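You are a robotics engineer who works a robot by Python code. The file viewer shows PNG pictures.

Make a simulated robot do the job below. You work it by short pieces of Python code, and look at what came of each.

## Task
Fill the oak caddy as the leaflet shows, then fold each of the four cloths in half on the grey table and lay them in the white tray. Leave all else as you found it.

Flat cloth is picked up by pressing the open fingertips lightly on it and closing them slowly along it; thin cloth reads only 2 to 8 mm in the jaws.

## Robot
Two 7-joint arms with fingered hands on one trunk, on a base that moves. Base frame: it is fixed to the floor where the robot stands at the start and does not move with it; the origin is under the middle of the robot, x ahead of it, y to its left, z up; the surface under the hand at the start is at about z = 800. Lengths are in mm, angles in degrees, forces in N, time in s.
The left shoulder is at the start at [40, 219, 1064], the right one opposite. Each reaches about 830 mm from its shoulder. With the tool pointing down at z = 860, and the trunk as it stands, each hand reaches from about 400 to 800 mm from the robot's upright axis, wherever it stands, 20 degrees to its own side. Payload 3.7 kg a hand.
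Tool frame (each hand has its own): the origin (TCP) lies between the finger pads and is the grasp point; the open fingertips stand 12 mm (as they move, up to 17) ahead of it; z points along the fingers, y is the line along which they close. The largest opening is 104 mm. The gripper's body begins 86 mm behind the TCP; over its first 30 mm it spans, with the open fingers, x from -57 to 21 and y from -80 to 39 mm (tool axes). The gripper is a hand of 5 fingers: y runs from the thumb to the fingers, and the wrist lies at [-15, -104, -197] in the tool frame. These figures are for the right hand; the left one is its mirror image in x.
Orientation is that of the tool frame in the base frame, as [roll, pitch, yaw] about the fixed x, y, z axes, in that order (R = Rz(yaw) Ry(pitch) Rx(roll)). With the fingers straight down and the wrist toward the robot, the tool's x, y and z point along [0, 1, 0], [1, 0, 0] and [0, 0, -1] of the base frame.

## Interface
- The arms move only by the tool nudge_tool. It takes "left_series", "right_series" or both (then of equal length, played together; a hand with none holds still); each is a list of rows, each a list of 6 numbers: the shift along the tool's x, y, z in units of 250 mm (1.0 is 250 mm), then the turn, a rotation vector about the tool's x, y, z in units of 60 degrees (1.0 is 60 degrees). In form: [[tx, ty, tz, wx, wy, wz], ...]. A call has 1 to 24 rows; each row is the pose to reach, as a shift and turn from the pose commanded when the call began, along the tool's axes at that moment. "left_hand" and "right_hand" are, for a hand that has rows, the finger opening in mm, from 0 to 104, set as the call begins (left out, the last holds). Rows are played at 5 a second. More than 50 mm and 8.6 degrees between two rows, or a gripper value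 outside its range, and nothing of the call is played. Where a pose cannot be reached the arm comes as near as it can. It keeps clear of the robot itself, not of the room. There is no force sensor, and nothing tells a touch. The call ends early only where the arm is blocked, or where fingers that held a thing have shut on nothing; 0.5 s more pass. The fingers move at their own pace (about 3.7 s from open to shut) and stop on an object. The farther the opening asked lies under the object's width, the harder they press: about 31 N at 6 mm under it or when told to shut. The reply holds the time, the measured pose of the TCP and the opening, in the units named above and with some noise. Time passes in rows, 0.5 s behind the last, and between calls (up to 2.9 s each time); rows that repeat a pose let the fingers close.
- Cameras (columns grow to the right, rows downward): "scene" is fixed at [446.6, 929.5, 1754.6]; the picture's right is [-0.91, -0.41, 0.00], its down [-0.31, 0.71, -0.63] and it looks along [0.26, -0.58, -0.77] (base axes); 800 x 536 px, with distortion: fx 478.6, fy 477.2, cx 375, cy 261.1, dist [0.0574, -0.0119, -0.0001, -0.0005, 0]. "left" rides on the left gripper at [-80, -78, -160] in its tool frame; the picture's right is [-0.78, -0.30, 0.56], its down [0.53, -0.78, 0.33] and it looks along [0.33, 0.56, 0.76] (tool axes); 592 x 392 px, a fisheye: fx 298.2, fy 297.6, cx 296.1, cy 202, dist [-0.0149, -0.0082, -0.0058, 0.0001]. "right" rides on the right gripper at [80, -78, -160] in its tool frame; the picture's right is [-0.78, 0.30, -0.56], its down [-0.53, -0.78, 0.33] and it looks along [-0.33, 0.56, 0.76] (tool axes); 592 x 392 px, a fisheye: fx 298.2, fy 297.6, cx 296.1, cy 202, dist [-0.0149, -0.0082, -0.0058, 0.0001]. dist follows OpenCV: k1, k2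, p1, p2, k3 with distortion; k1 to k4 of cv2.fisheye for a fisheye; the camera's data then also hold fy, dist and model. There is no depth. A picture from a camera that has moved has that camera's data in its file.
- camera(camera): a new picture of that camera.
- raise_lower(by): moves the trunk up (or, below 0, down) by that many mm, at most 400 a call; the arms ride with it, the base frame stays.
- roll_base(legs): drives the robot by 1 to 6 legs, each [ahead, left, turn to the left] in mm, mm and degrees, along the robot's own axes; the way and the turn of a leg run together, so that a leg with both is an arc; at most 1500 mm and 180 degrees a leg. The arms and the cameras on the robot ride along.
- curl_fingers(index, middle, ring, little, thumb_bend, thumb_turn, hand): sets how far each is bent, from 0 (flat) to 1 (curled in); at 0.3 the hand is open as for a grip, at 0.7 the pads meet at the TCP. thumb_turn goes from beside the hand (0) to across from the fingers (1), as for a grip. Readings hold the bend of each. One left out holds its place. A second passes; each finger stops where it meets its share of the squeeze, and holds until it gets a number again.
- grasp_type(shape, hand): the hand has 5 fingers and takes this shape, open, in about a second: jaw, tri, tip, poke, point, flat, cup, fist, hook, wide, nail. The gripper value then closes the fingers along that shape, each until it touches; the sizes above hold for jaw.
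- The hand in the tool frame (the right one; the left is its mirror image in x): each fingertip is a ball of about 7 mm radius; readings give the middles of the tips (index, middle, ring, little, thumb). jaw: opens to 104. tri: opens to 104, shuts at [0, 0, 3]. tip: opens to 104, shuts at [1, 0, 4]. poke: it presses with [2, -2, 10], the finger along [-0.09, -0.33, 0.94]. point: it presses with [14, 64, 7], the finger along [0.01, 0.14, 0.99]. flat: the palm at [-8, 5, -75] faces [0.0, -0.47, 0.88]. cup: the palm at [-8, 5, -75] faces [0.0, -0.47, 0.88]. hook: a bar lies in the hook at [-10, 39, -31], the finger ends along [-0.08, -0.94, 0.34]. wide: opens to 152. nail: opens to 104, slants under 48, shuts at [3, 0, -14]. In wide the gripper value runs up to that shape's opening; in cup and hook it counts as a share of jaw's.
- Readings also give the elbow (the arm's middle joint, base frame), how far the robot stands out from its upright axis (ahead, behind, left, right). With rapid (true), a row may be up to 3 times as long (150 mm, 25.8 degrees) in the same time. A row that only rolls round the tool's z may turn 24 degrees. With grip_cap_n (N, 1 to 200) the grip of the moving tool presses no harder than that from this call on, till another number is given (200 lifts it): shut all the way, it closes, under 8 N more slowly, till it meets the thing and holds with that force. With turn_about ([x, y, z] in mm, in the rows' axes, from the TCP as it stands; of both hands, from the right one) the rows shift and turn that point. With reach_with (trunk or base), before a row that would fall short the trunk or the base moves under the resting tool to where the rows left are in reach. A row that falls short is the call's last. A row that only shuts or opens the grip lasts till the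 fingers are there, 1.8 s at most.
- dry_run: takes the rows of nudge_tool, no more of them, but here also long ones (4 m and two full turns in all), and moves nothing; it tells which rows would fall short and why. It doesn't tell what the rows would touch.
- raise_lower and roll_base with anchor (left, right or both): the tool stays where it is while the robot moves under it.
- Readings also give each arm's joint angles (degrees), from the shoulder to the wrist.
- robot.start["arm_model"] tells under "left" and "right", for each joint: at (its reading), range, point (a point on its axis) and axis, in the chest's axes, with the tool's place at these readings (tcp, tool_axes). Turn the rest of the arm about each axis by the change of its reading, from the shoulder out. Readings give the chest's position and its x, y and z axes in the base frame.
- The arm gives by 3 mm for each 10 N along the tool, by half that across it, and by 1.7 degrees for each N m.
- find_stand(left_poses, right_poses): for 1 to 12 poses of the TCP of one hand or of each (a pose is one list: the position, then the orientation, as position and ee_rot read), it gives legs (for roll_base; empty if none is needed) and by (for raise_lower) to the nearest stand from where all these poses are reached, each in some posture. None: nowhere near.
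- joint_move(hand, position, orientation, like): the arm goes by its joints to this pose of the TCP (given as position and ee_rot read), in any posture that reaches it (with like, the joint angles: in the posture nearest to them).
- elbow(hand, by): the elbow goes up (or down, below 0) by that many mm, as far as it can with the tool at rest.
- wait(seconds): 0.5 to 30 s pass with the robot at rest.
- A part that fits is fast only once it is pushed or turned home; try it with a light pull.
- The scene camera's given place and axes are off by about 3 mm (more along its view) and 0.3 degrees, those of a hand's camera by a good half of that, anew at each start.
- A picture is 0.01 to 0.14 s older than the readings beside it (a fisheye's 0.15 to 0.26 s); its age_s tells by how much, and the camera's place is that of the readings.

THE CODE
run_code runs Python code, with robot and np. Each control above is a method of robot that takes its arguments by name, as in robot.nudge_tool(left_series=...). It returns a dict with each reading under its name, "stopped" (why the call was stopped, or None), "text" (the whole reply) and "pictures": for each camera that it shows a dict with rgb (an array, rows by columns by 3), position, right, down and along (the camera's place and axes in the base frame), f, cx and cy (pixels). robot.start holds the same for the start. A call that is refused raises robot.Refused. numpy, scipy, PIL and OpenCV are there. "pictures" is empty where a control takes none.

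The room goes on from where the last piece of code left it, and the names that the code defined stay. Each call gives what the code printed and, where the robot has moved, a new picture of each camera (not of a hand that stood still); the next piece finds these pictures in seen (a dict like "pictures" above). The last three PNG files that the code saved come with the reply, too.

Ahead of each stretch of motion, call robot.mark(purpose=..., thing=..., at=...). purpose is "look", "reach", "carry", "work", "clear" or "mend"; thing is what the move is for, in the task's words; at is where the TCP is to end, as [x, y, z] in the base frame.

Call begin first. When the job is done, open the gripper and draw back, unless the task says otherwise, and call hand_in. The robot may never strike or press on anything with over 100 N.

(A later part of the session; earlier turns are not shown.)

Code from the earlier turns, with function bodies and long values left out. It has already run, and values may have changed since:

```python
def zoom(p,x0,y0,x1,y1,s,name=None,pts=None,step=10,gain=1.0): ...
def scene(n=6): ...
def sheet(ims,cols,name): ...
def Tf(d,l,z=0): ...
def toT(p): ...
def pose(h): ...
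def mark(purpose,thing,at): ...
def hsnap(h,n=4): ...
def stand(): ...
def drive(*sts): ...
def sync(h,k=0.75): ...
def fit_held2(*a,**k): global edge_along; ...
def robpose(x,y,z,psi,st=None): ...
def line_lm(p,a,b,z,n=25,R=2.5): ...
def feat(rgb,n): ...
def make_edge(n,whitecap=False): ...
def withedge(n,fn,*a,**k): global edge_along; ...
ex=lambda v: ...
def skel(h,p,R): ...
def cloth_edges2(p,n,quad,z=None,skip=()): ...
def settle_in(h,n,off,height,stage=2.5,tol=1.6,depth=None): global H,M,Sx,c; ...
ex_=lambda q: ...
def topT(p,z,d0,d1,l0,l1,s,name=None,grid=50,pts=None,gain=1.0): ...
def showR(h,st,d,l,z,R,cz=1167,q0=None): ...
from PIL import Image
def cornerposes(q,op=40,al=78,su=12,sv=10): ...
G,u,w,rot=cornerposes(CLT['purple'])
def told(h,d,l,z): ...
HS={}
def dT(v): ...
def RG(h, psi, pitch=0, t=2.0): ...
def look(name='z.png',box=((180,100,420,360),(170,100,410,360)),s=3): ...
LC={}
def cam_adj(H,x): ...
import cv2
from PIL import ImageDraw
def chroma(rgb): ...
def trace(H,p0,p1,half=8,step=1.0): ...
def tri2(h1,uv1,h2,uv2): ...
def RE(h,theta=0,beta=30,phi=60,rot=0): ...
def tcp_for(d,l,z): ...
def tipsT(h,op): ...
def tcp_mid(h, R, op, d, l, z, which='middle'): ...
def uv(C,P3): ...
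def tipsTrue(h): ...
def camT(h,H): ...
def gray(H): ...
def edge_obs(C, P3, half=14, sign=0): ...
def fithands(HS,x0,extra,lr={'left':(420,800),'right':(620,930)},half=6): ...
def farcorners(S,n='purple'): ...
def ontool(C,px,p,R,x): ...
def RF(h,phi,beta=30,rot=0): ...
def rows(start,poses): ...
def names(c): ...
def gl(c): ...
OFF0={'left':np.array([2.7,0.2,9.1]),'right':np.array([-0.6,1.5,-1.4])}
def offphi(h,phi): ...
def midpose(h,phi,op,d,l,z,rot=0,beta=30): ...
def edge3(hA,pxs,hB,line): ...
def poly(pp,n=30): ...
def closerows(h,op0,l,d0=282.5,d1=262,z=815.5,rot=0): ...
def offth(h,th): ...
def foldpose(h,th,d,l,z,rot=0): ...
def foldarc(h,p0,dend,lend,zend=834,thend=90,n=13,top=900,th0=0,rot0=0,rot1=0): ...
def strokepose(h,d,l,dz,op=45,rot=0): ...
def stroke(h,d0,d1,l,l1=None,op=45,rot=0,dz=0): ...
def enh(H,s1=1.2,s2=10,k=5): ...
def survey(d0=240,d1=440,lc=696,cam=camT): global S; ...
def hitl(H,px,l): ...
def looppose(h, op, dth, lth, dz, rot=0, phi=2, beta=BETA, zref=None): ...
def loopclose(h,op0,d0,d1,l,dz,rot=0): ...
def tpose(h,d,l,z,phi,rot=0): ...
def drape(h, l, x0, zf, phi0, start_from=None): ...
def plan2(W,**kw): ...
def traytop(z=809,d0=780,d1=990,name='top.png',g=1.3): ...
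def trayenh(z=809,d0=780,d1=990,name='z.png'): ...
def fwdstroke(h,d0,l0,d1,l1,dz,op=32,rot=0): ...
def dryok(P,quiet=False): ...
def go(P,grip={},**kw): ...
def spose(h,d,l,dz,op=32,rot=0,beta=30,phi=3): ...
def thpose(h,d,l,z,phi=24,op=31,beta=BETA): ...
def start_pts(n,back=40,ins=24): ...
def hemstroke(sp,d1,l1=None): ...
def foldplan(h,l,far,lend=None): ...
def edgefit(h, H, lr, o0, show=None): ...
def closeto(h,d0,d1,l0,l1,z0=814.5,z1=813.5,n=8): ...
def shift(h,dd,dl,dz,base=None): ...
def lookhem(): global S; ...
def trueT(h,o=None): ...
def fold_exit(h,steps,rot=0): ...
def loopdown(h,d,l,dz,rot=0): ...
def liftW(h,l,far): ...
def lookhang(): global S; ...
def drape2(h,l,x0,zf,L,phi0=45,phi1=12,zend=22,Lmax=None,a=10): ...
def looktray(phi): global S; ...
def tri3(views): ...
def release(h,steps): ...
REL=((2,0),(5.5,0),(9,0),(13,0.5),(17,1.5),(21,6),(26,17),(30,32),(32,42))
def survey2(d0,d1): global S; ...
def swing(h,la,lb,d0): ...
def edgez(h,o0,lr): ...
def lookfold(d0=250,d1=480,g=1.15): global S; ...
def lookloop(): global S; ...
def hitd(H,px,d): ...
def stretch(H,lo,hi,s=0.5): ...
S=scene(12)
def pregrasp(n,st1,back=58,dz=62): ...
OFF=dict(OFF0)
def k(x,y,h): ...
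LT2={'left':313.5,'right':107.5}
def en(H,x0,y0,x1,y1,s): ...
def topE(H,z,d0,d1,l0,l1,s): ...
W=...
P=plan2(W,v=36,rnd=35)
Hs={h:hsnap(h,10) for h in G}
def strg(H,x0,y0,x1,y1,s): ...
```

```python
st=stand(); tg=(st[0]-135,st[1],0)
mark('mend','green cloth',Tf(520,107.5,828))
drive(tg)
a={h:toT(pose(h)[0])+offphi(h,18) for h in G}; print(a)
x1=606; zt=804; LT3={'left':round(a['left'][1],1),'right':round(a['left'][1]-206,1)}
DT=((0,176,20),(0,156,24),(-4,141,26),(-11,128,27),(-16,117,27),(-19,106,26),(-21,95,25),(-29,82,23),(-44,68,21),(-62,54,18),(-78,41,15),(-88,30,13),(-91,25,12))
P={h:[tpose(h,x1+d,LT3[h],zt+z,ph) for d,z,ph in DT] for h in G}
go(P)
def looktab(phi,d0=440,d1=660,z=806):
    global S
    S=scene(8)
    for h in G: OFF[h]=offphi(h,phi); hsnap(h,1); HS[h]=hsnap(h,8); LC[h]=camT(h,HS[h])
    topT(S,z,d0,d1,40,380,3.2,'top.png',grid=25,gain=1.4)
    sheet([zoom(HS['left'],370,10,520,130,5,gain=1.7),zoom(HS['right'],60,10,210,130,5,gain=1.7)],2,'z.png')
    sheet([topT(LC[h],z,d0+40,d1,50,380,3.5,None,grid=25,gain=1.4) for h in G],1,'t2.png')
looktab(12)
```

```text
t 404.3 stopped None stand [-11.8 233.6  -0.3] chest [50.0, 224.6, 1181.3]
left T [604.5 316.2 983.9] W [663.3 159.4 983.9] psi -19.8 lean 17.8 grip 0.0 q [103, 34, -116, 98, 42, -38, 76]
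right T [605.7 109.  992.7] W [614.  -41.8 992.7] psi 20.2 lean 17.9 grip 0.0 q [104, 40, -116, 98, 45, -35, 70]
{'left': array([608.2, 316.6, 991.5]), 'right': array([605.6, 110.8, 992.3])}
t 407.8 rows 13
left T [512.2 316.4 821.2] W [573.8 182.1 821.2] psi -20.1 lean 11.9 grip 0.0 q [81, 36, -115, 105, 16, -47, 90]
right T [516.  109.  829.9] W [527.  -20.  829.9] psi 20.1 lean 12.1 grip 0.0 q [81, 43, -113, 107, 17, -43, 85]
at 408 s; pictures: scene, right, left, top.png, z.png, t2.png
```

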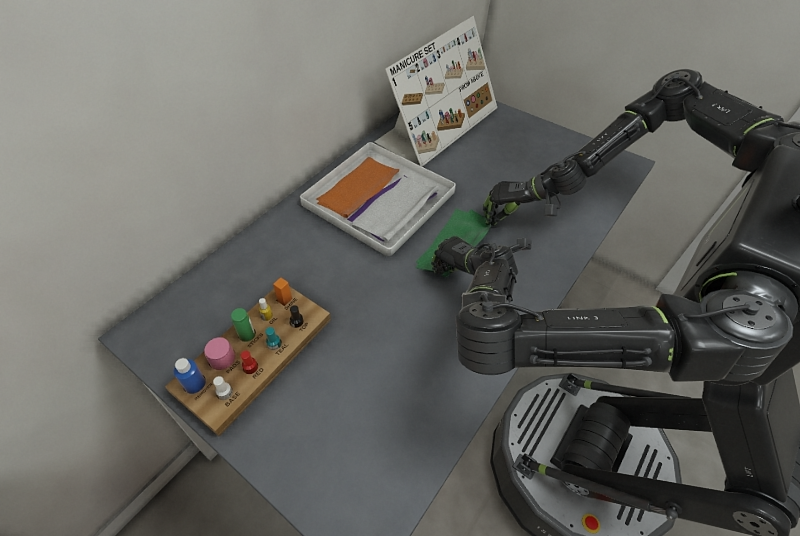

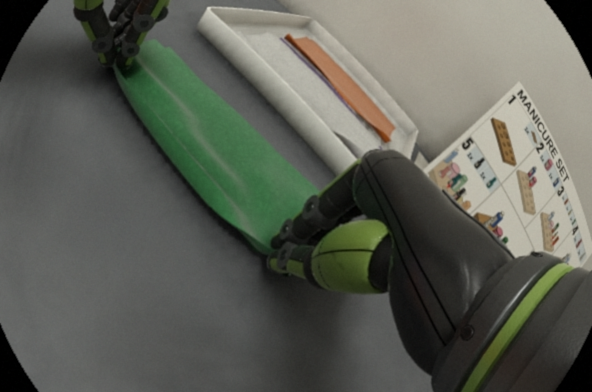

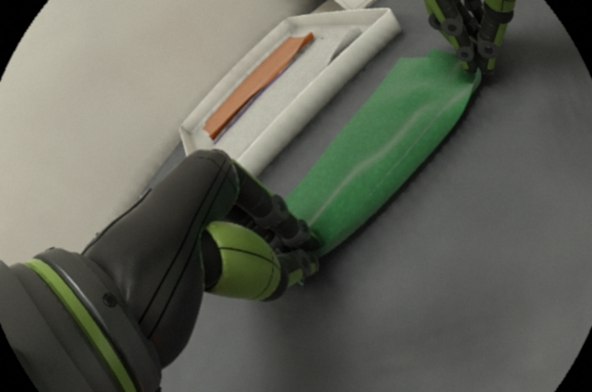

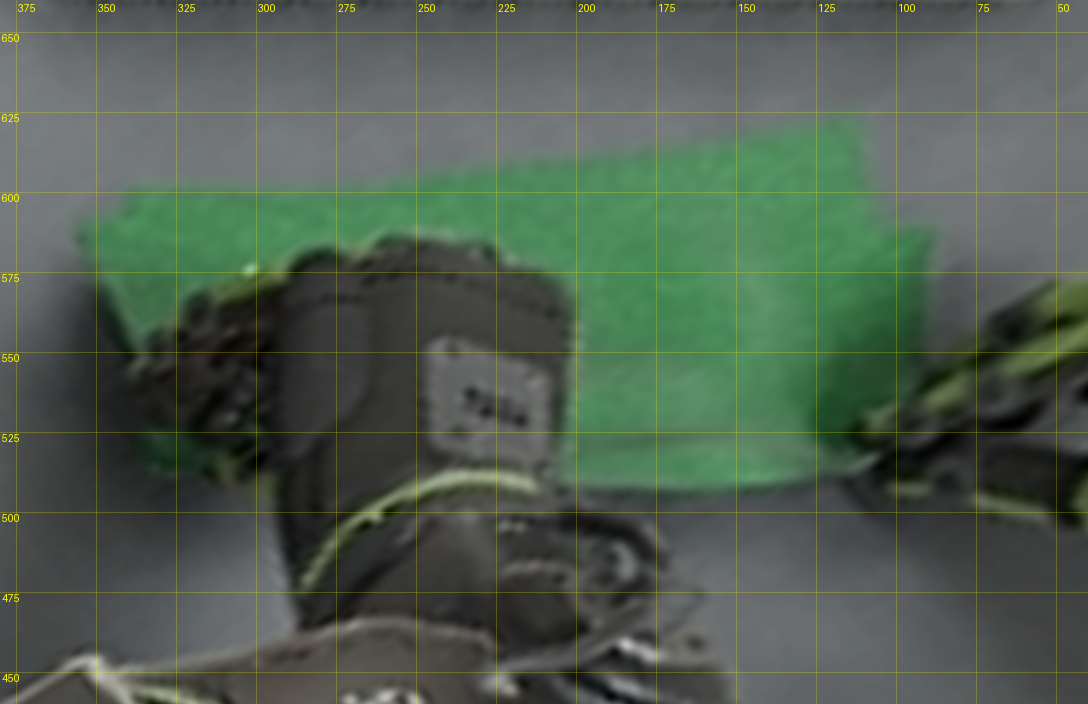

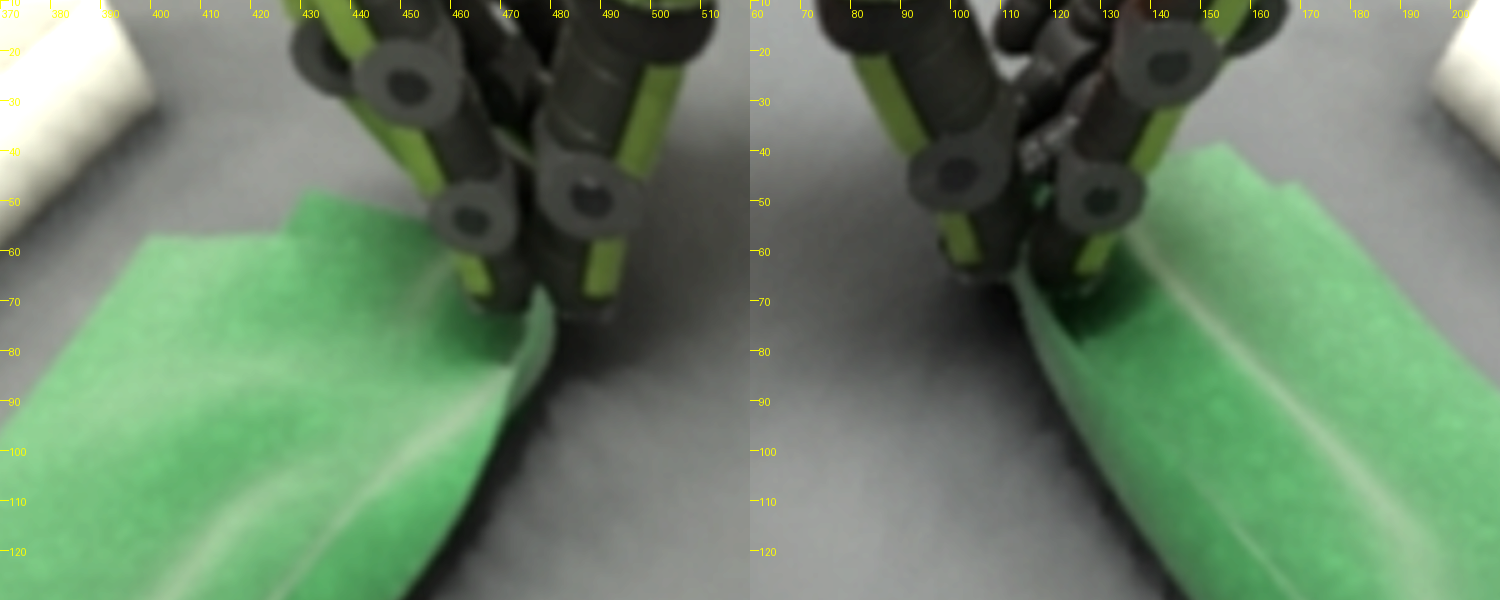

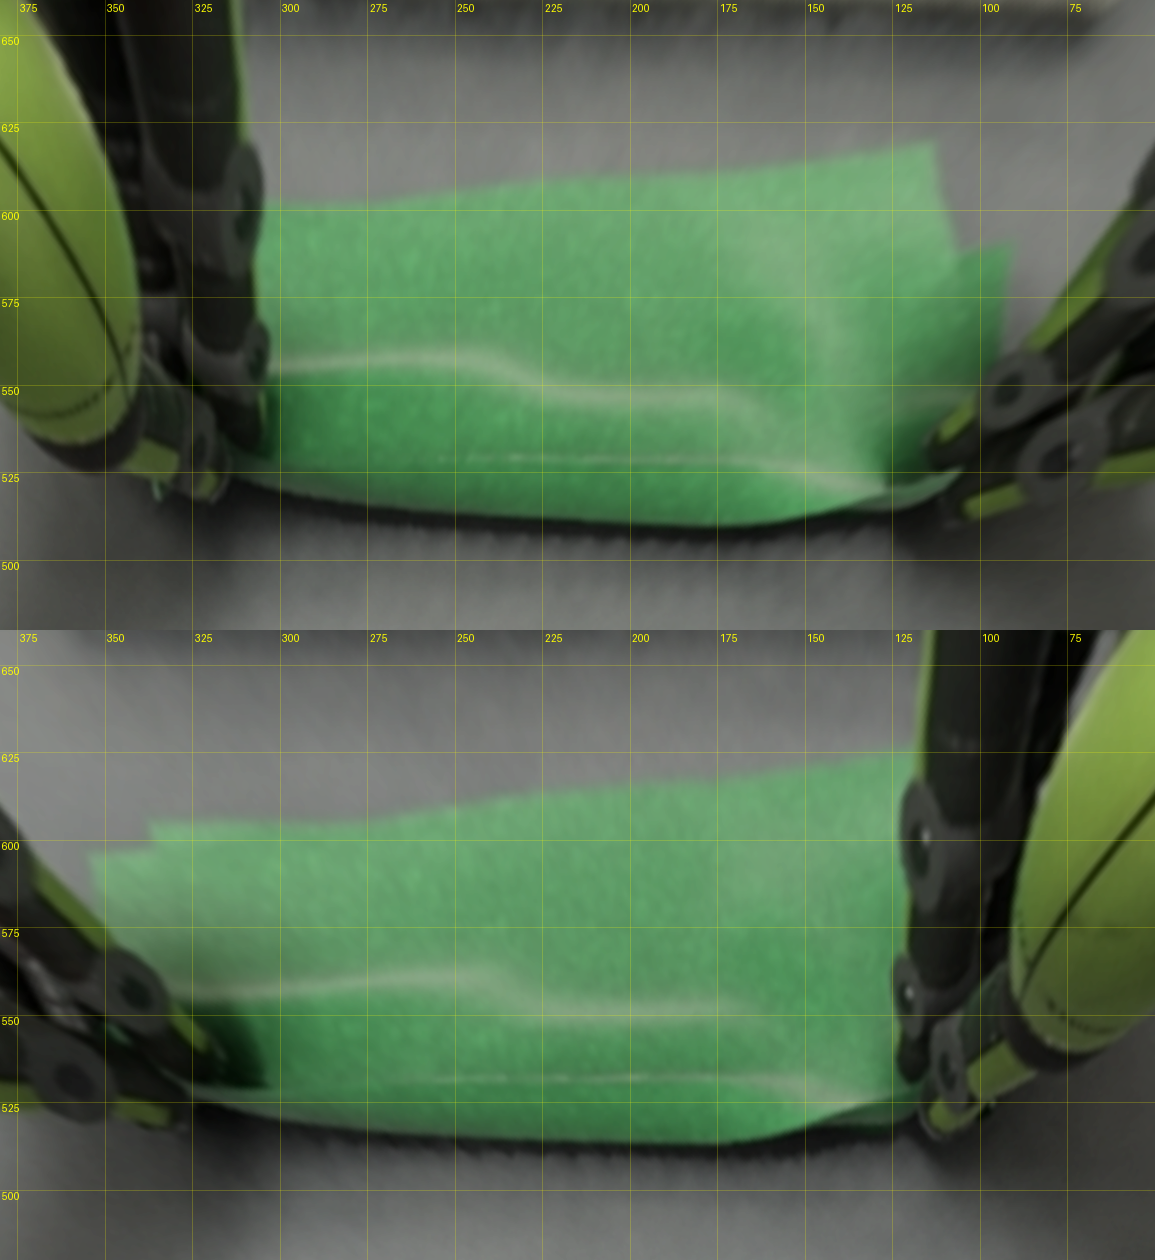

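```python
sync('right')
a=trueT('right',offphi('right',12)); print(a)
P={'right':[tpose('right',a[0]-dd,a[1]+dl,a[2]-dz,12) for dd,dl,dz in ((4,0,0),(13,0.3,1),(23,0.8,2),(30,1.3,3),(32,1.5,3))]}
mark('mend','green cloth',P['right'][-1][0])
go(P); looktab(12,420,660)
```

```text
[515.5 110.7 829.1]
t 409.1 rows 5
right T [483.4 109.9 826.4] W [495.6 -11.2 826.4] psi 20.0 lean 12.2 grip 0.0 q [78, 45, -112, 113, 12, -48, 87]
at 409 s; pictures: scene, right, top.png, z.png, t2.png
```

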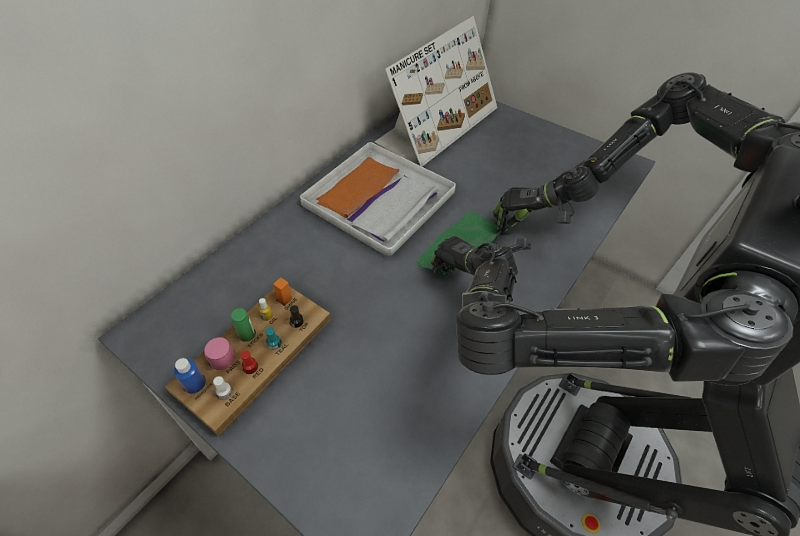

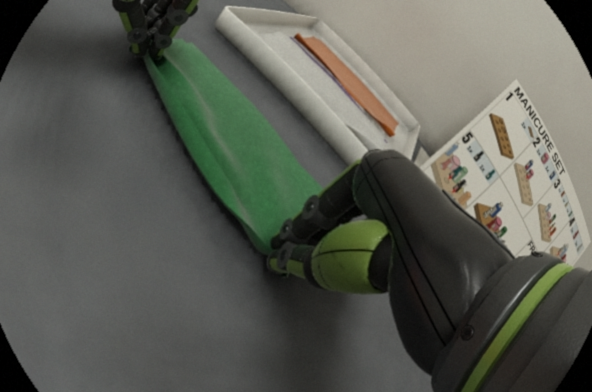

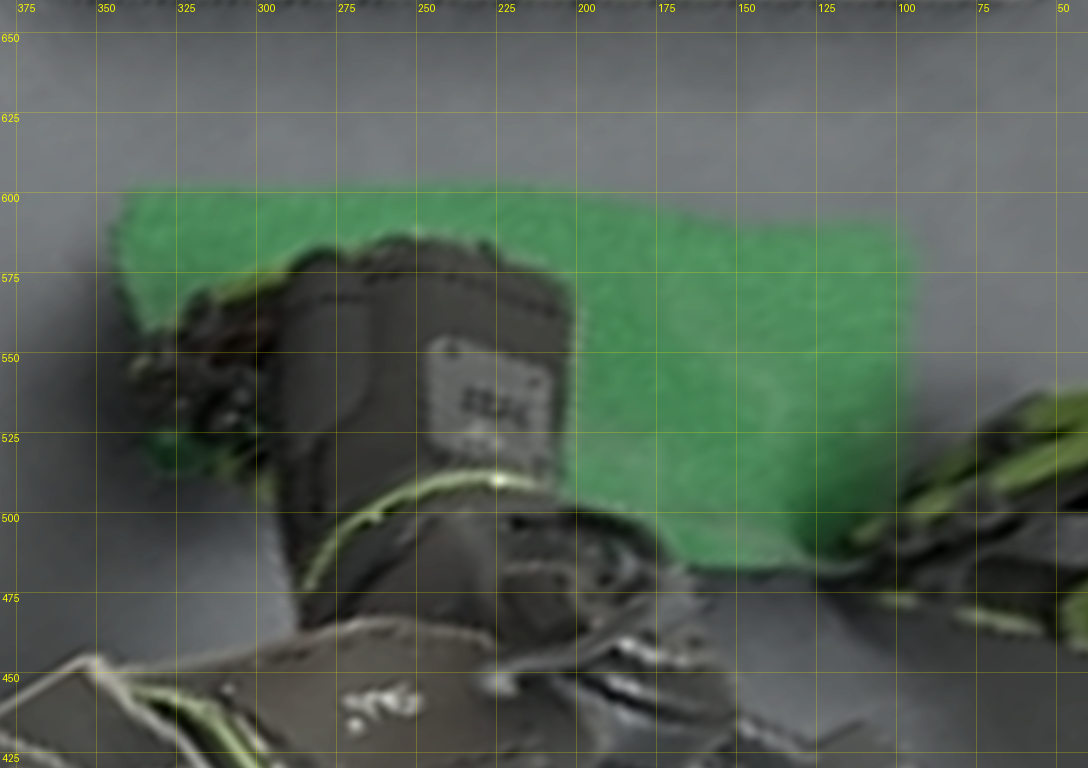

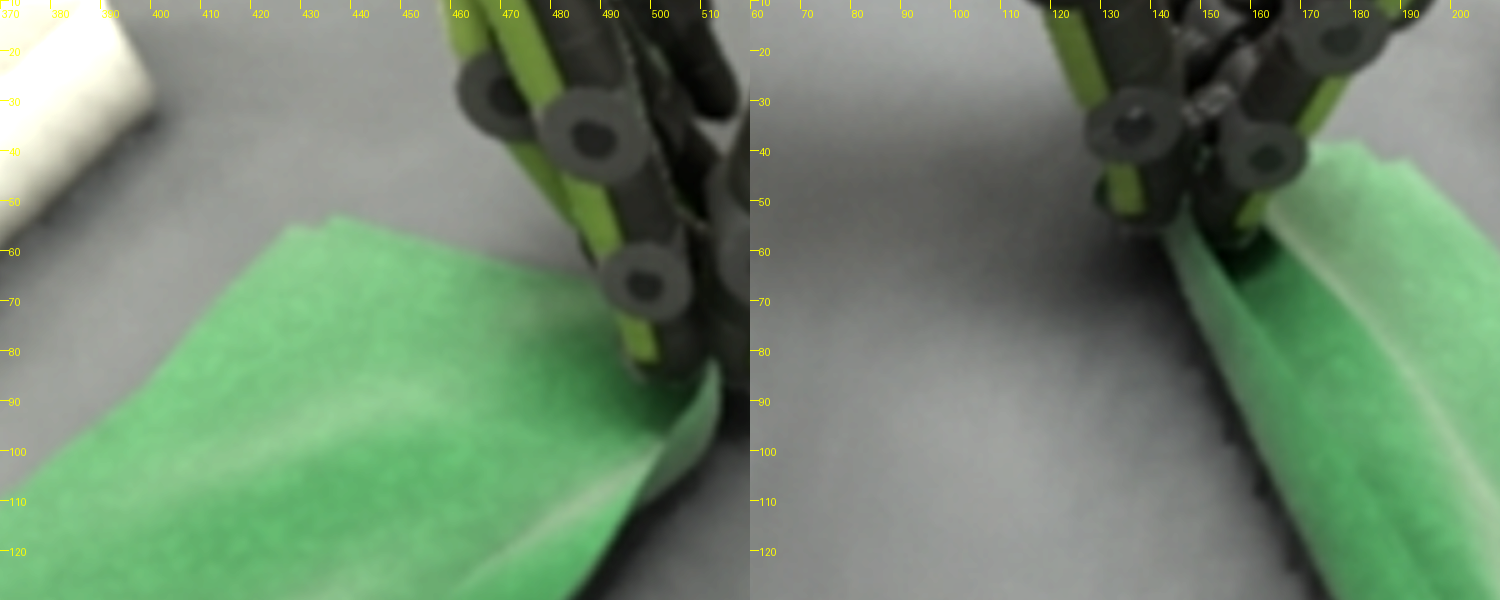

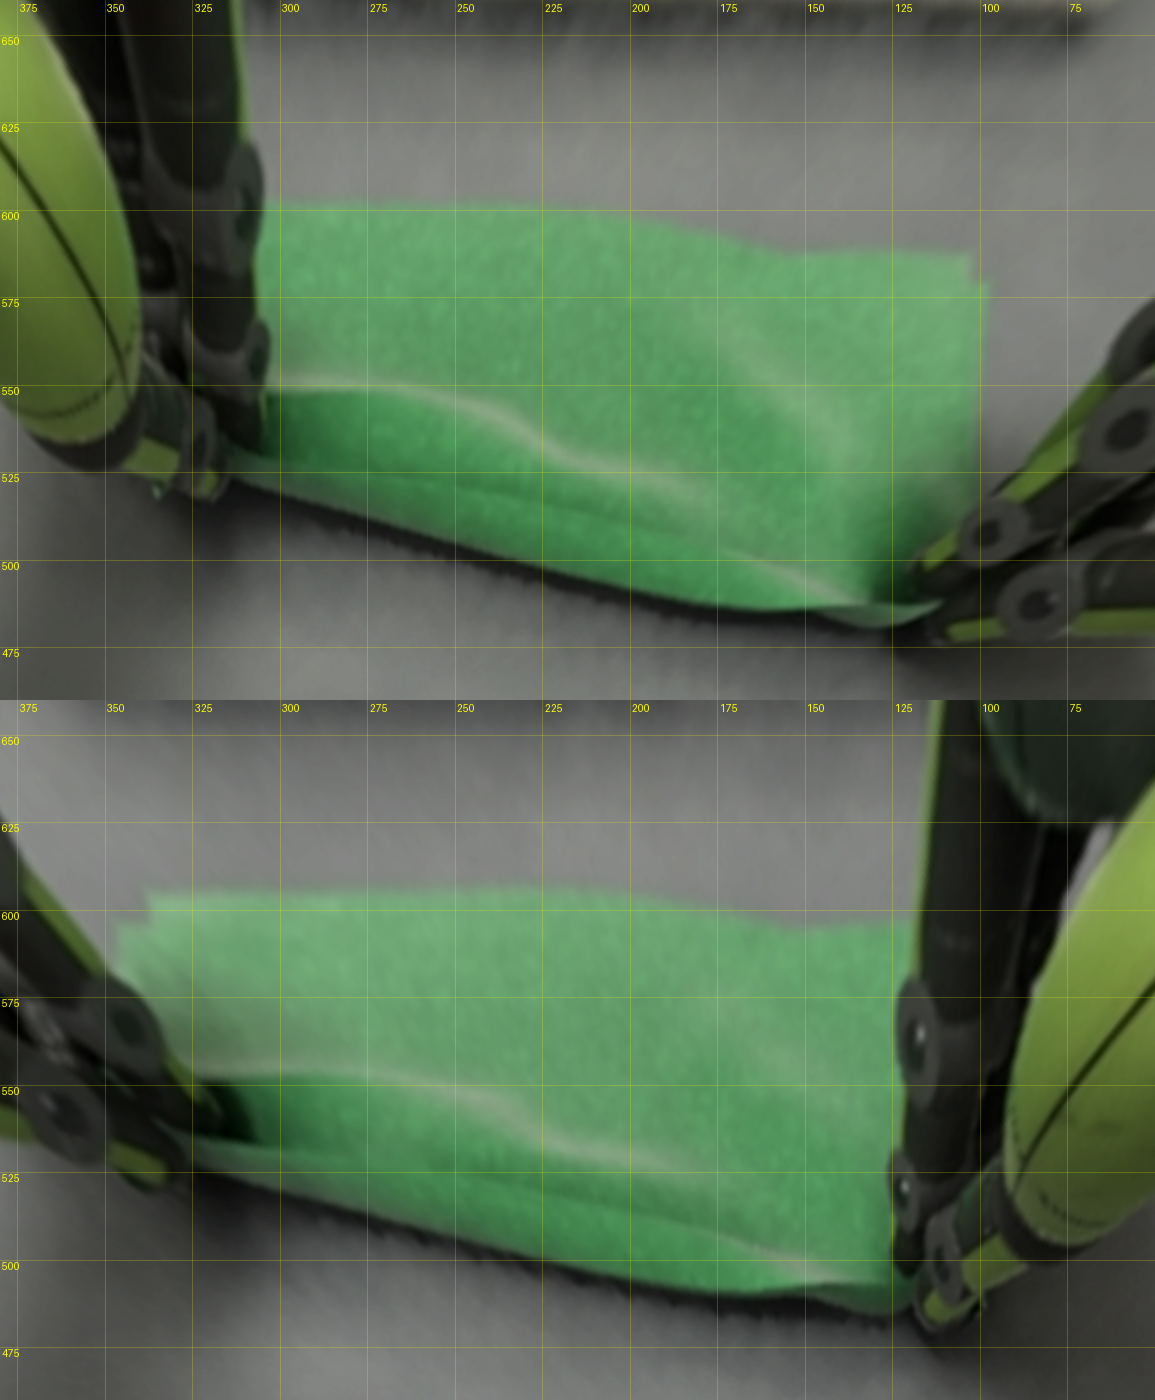

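```python
for h in G: sync(h)
W={'left':[tpose('left',545,316.6,875,14),tpose('left',585,316.6,935,17),tpose('left',606,316.6,992,18)],
   'right':[tpose('right',530,111,878,14),tpose('right',580,110.6,938,17),tpose('right',606,110.6,992,18)]}
P=plan2(W,v=36,rnd=35)
mark('carry','green cloth',Tf(748,108,992))
go(P)
st=stand(); drive((131,st[1]-3,0))
looktray(18)
for h in G: print(h,toT(pose(h)[0])+OFF[h])
```

```text
t 411.1 rows 8
left T [601.9 315.3 985. ] W [660.6 159.2 985. ] psi -19.9 lean 17.9 grip 0.0 q [102, 35, -114, 99, 41, -39, 75]
right T [606.8 108.3 992.2] W [614.9 -42.8 992.2] psi 19.8 lean 17.7 grip 0.0 q [103, 40, -114, 98, 46, -36, 68]
t 413.3 stopped None stand [132.5 226.9   0.2] chest [187.0, 188.1, 1180.7]
left T [742.3 316.4 984.3] W [797.  126.  984.3] psi -19.6 lean 17.9 grip 0.0 q [102, 35, -114, 99, 41, -39, 75]
right T [747.3 108.5 991.6] W [751.2 -76.8 991.6] psi 20.1 lean 17.7 grip 0.0 q [103, 40, -114, 98, 46, -36, 68]
left [746.  316.7 991.9]
right [747.2 110.3 991.2]
at 414 s; pictures: scene, right, left, z.png, top.png
```

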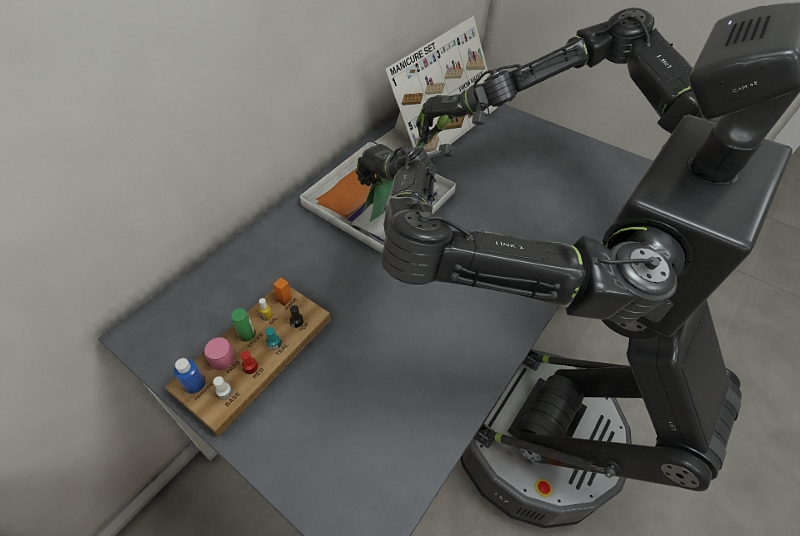

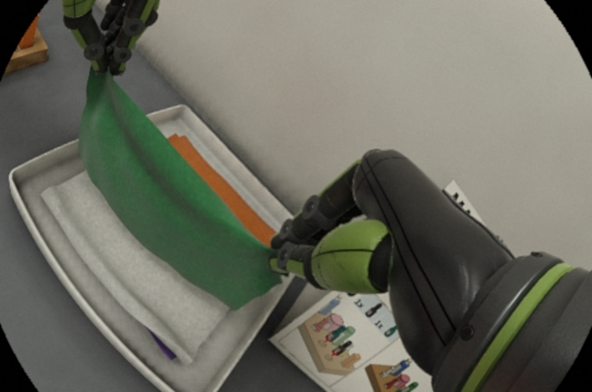

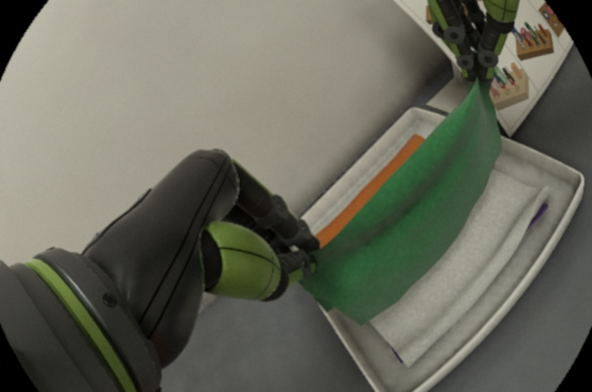

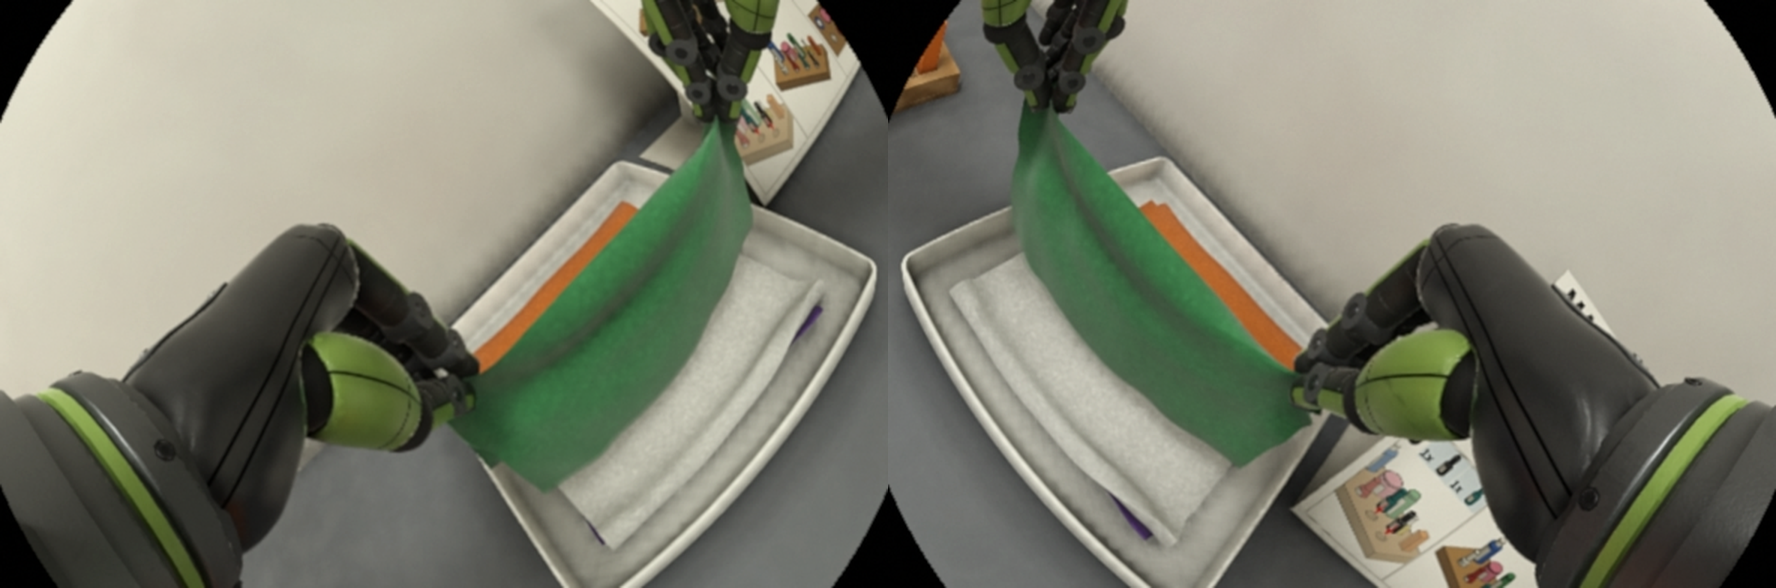

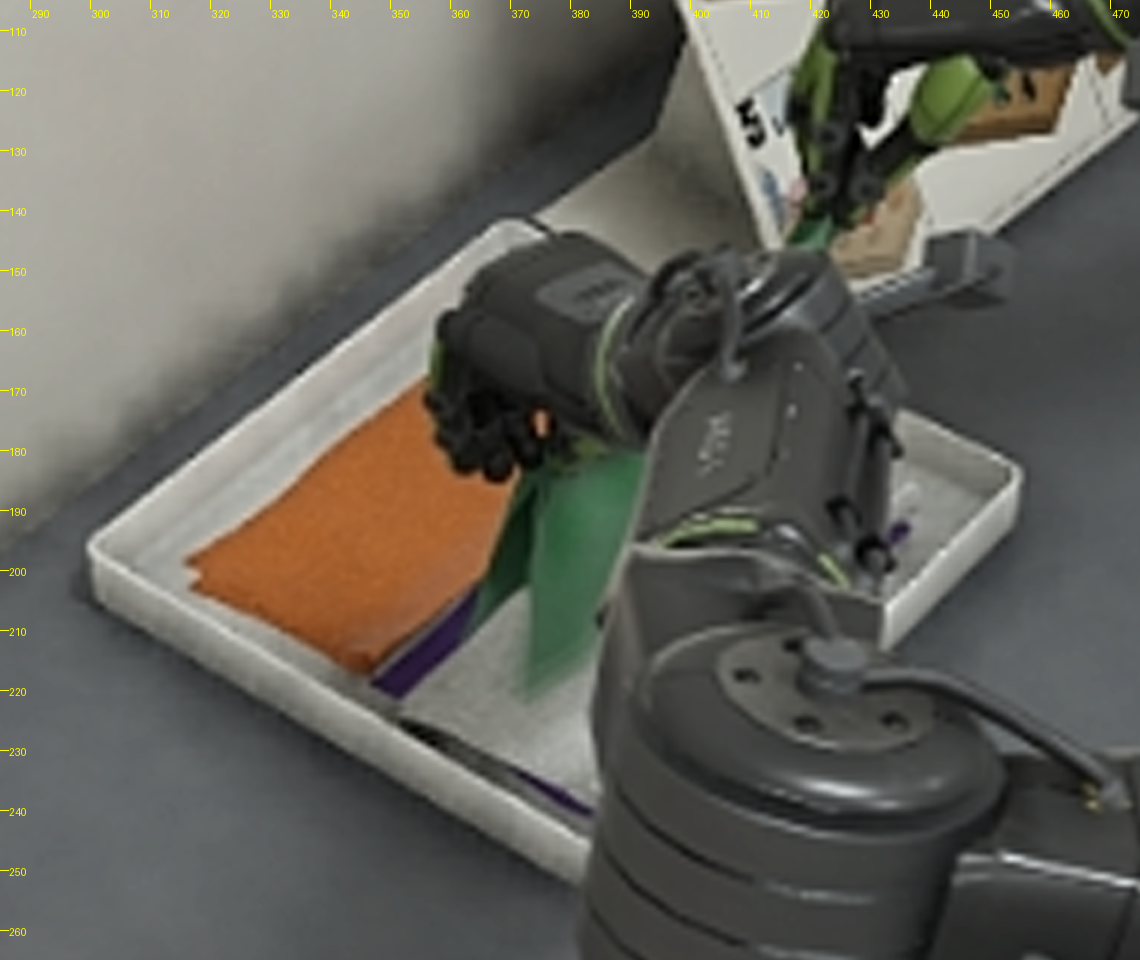

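```python
LT2={'left':315.,'right':109.}; zf=811
A=plan2({'left':[tpose('left',930,LT2['left'],zf+162,32)],'right':[tpose('right',938,LT2['right'],zf+162,28)]},v=34)
mark('carry','green cloth',Tf(813,110,843))
go(A)
for h in G: sync(h)
DL=((929,152,32),(925,140,31),(919,128,30),(914,117,29),(911,106,27),(909,95,25),(901,82,23),(886,68,21),(868,55,18),(852,44,15),(842,38,13),(837,35,12))
DRt=((938,152,28),(934,140,28),(928,128,27),(920,116,26),(910,104,25),(898,92,23),(883,79,21),(865,66,19),(846,53,17),(830,43,15),(820,37,13),(816,34,12))
P={'left':[tpose('left',d,LT2['left'],zf+z,ph) for d,z,ph in DL],'right':[tpose('right',d,LT2['right']+min(1,i/8),zf+z,ph) for i,(d,z,ph) in enumerate(DRt)]}
go(P)
def looklay(phi,z=815):
    global S
    S=scene(8)
    for h in G: OFF[h]=offphi(h,phi); hsnap(h,1); HS[h]=hsnap(h,8); LC[h]=camT(h,HS[h])
    zoom(S,285,115,475,265,6,'top.png',gain=1.3)
    sheet([zoom(HS['left'],370,10,520,140,5,gain=1.6),zoom(HS['right'],70,10,220,140,5,gain=1.6)],2,'z.png')
    sheet([topT(LC[h],z,775,975,50,380,3.5,None,grid=25,gain=1.3) for h in G],1,'t2.png')
looklay(12)
```

```text
t 417.4 rows 8
left T [925.3 315.4 964.6] W [974.3  80.5 964.6] psi -20.2 lean 32.0 grip 0.0 q [89, 12, -117, 41, 46, -6, 66]
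right T [940.1 107.1 972.3] W [ 937.9 -125.2  972.3] psi 20.1 lean 28.0 grip 0.0 q [84, 12, -100, 29, 107, -15, -11]
t 420.9 rows 12
left T [833.1 313.8 839.3] W [884.4 101.4 839.3] psi -19.7 lean 12.3 grip 0.0 q [87, 14, -126, 55, 62, -16, 58]
right T [814.7 107.8 845.8] W [816.4 -93.9 845.8] psi 19.8 lean 11.8 grip 0.0 q [85, 25, -116, 65, 55, -21, 55]
at 421 s; pictures: scene, right, left, top.png, z.png, t2.png
```

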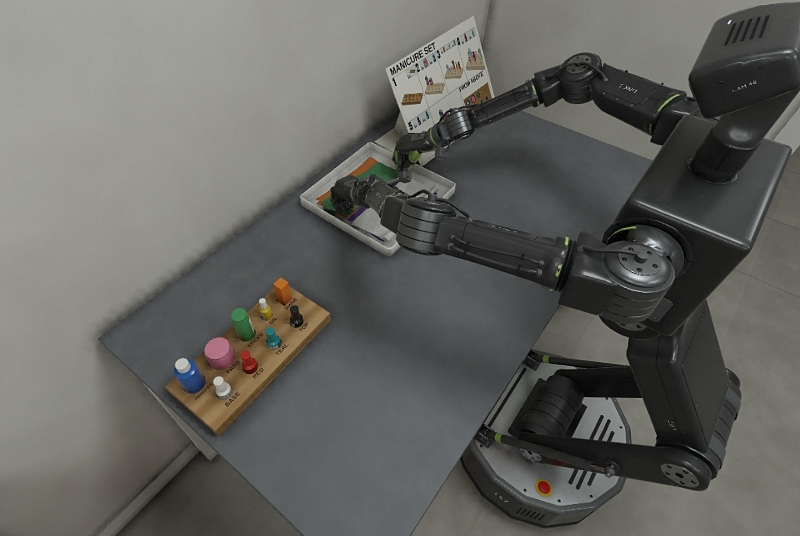

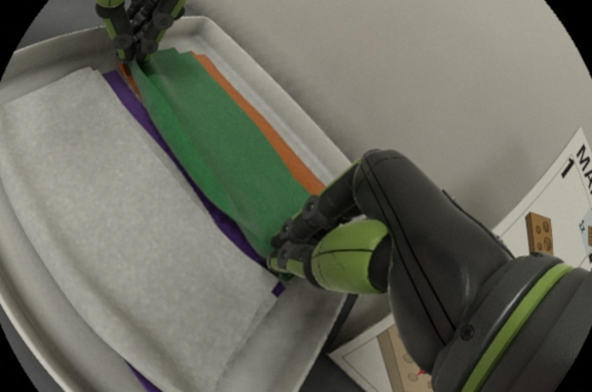

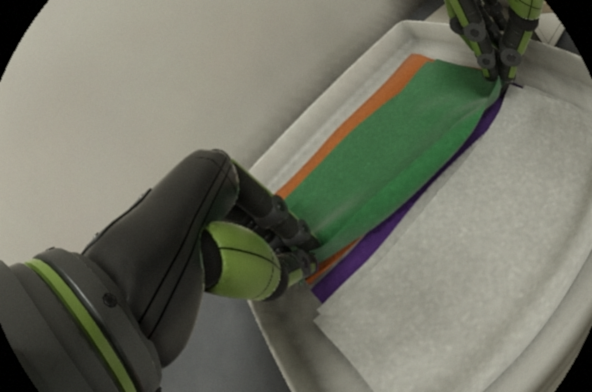

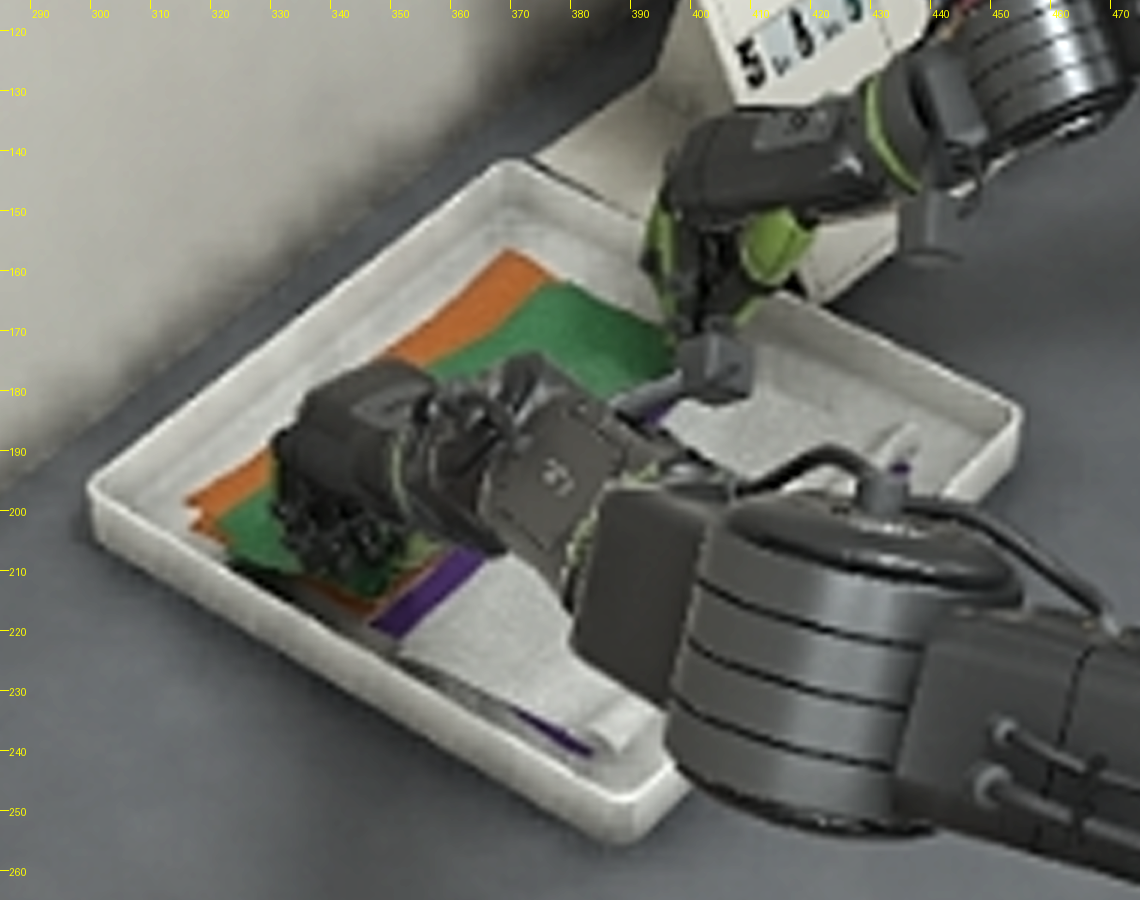

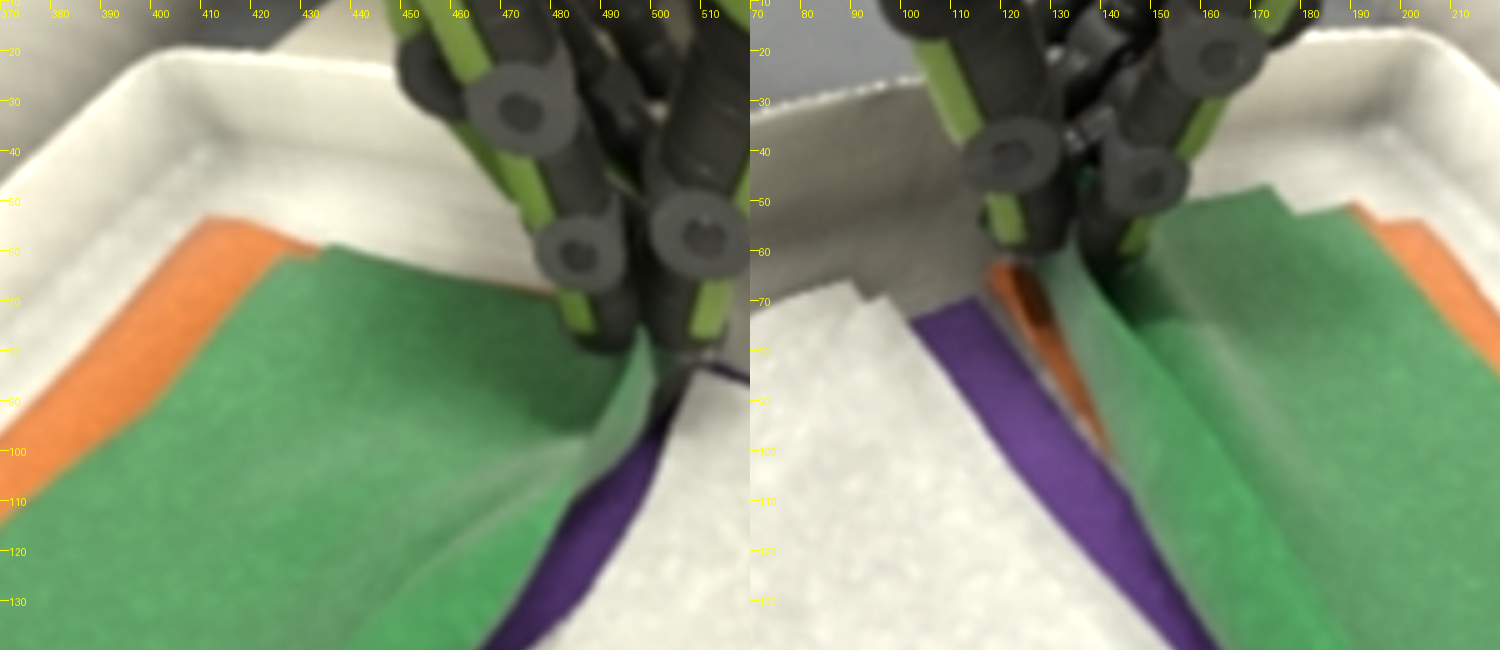

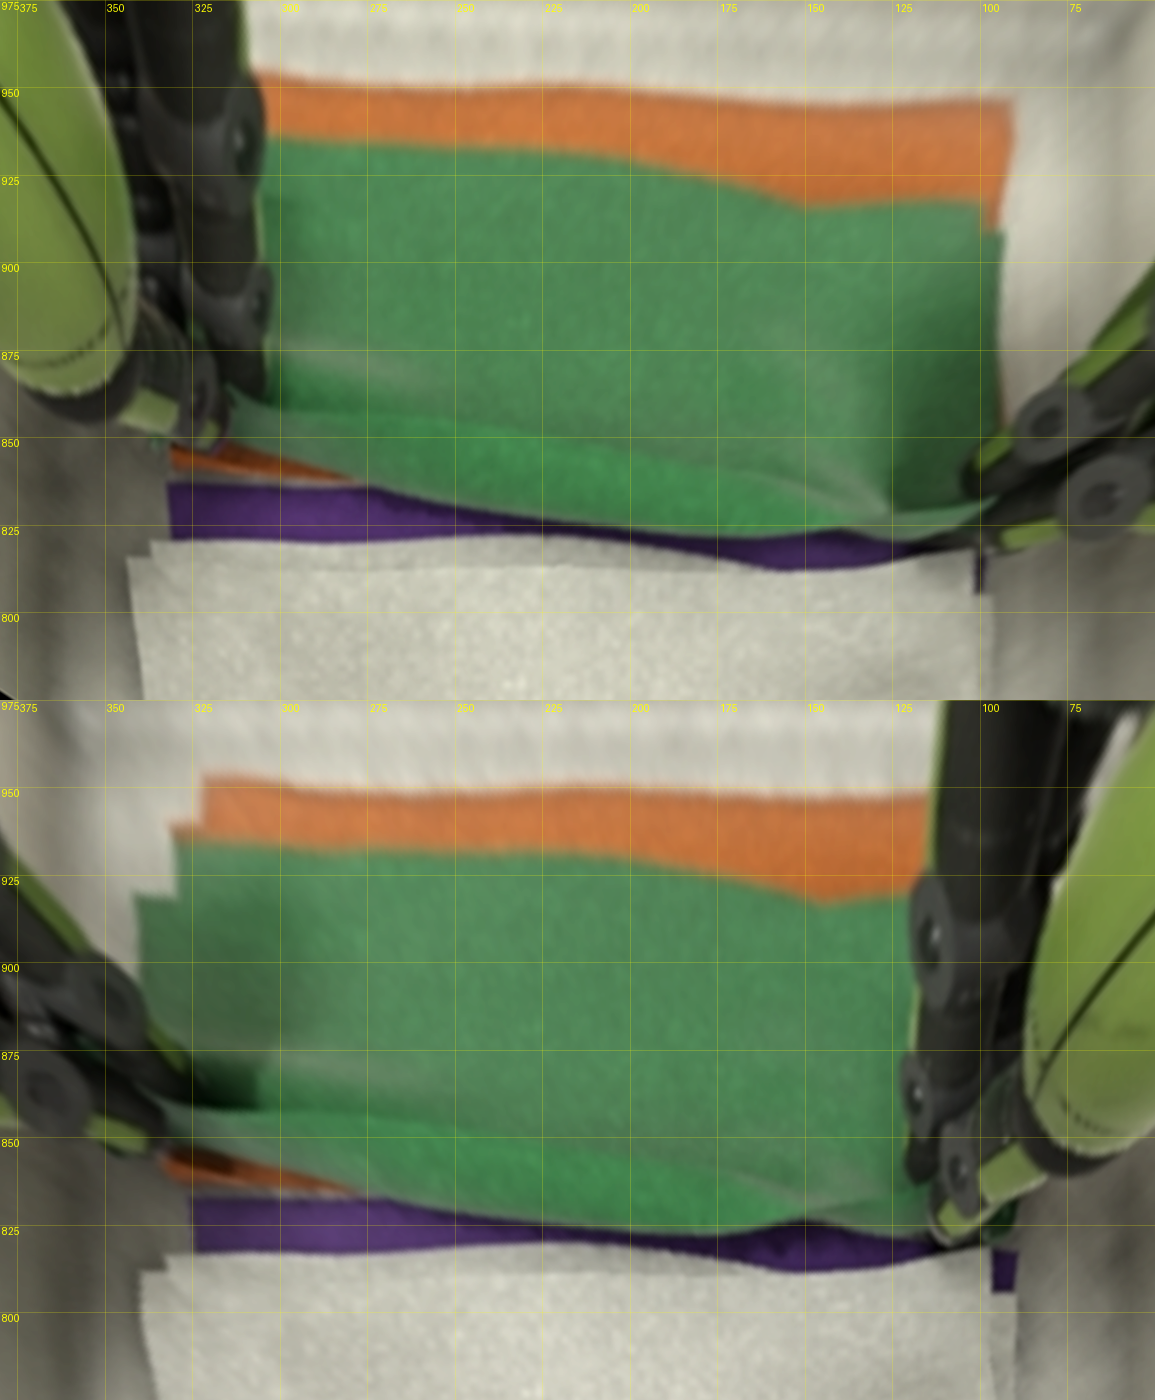

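```python
for h in G: sync(h)
P={'left':[shift('left',-1.5,0,-2),shift('left',-4,0,-5)],'right':[shift('right',-0.5,0,-4),shift('right',-2,0,-9)]}
mark('carry','green cloth',P['right'][-1][0])
go(P)
P={h:release(h,REL) for h in G}
mark('clear','green cloth',P['right'][-1][0])
go(P,{'left':30,'right':30})
looklay(12)
```

```text
t 421.8 rows 2
left T [829.6 313.3 834.3] W [880.9 101.8 834.3] psi -19.7 lean 12.3 grip 0.0 q [85, 16, -121, 56, 58, -18, 58]
right T [813.1 108.3 837.9] W [815.  -93.1 837.9] psi 19.8 lean 11.8 grip 0.0 q [84, 25, -115, 64, 53, -21, 56]
t 424.6 rows 9
left T [799.4 323.9 876.7] W [854.2 119.4 876.7] psi -19.6 lean 12.2 grip 30.9 q [90, 25, -117, 73, 50, -27, 63]
right T [782.5  97.4 879.3] W [782.6 -96.2 879.3] psi 19.8 lean 11.9 grip 31.5 q [88, 33, -112, 79, 48, -29, 59]
at 425 s; pictures: scene, right, left, top.png, z.png, t2.png
```

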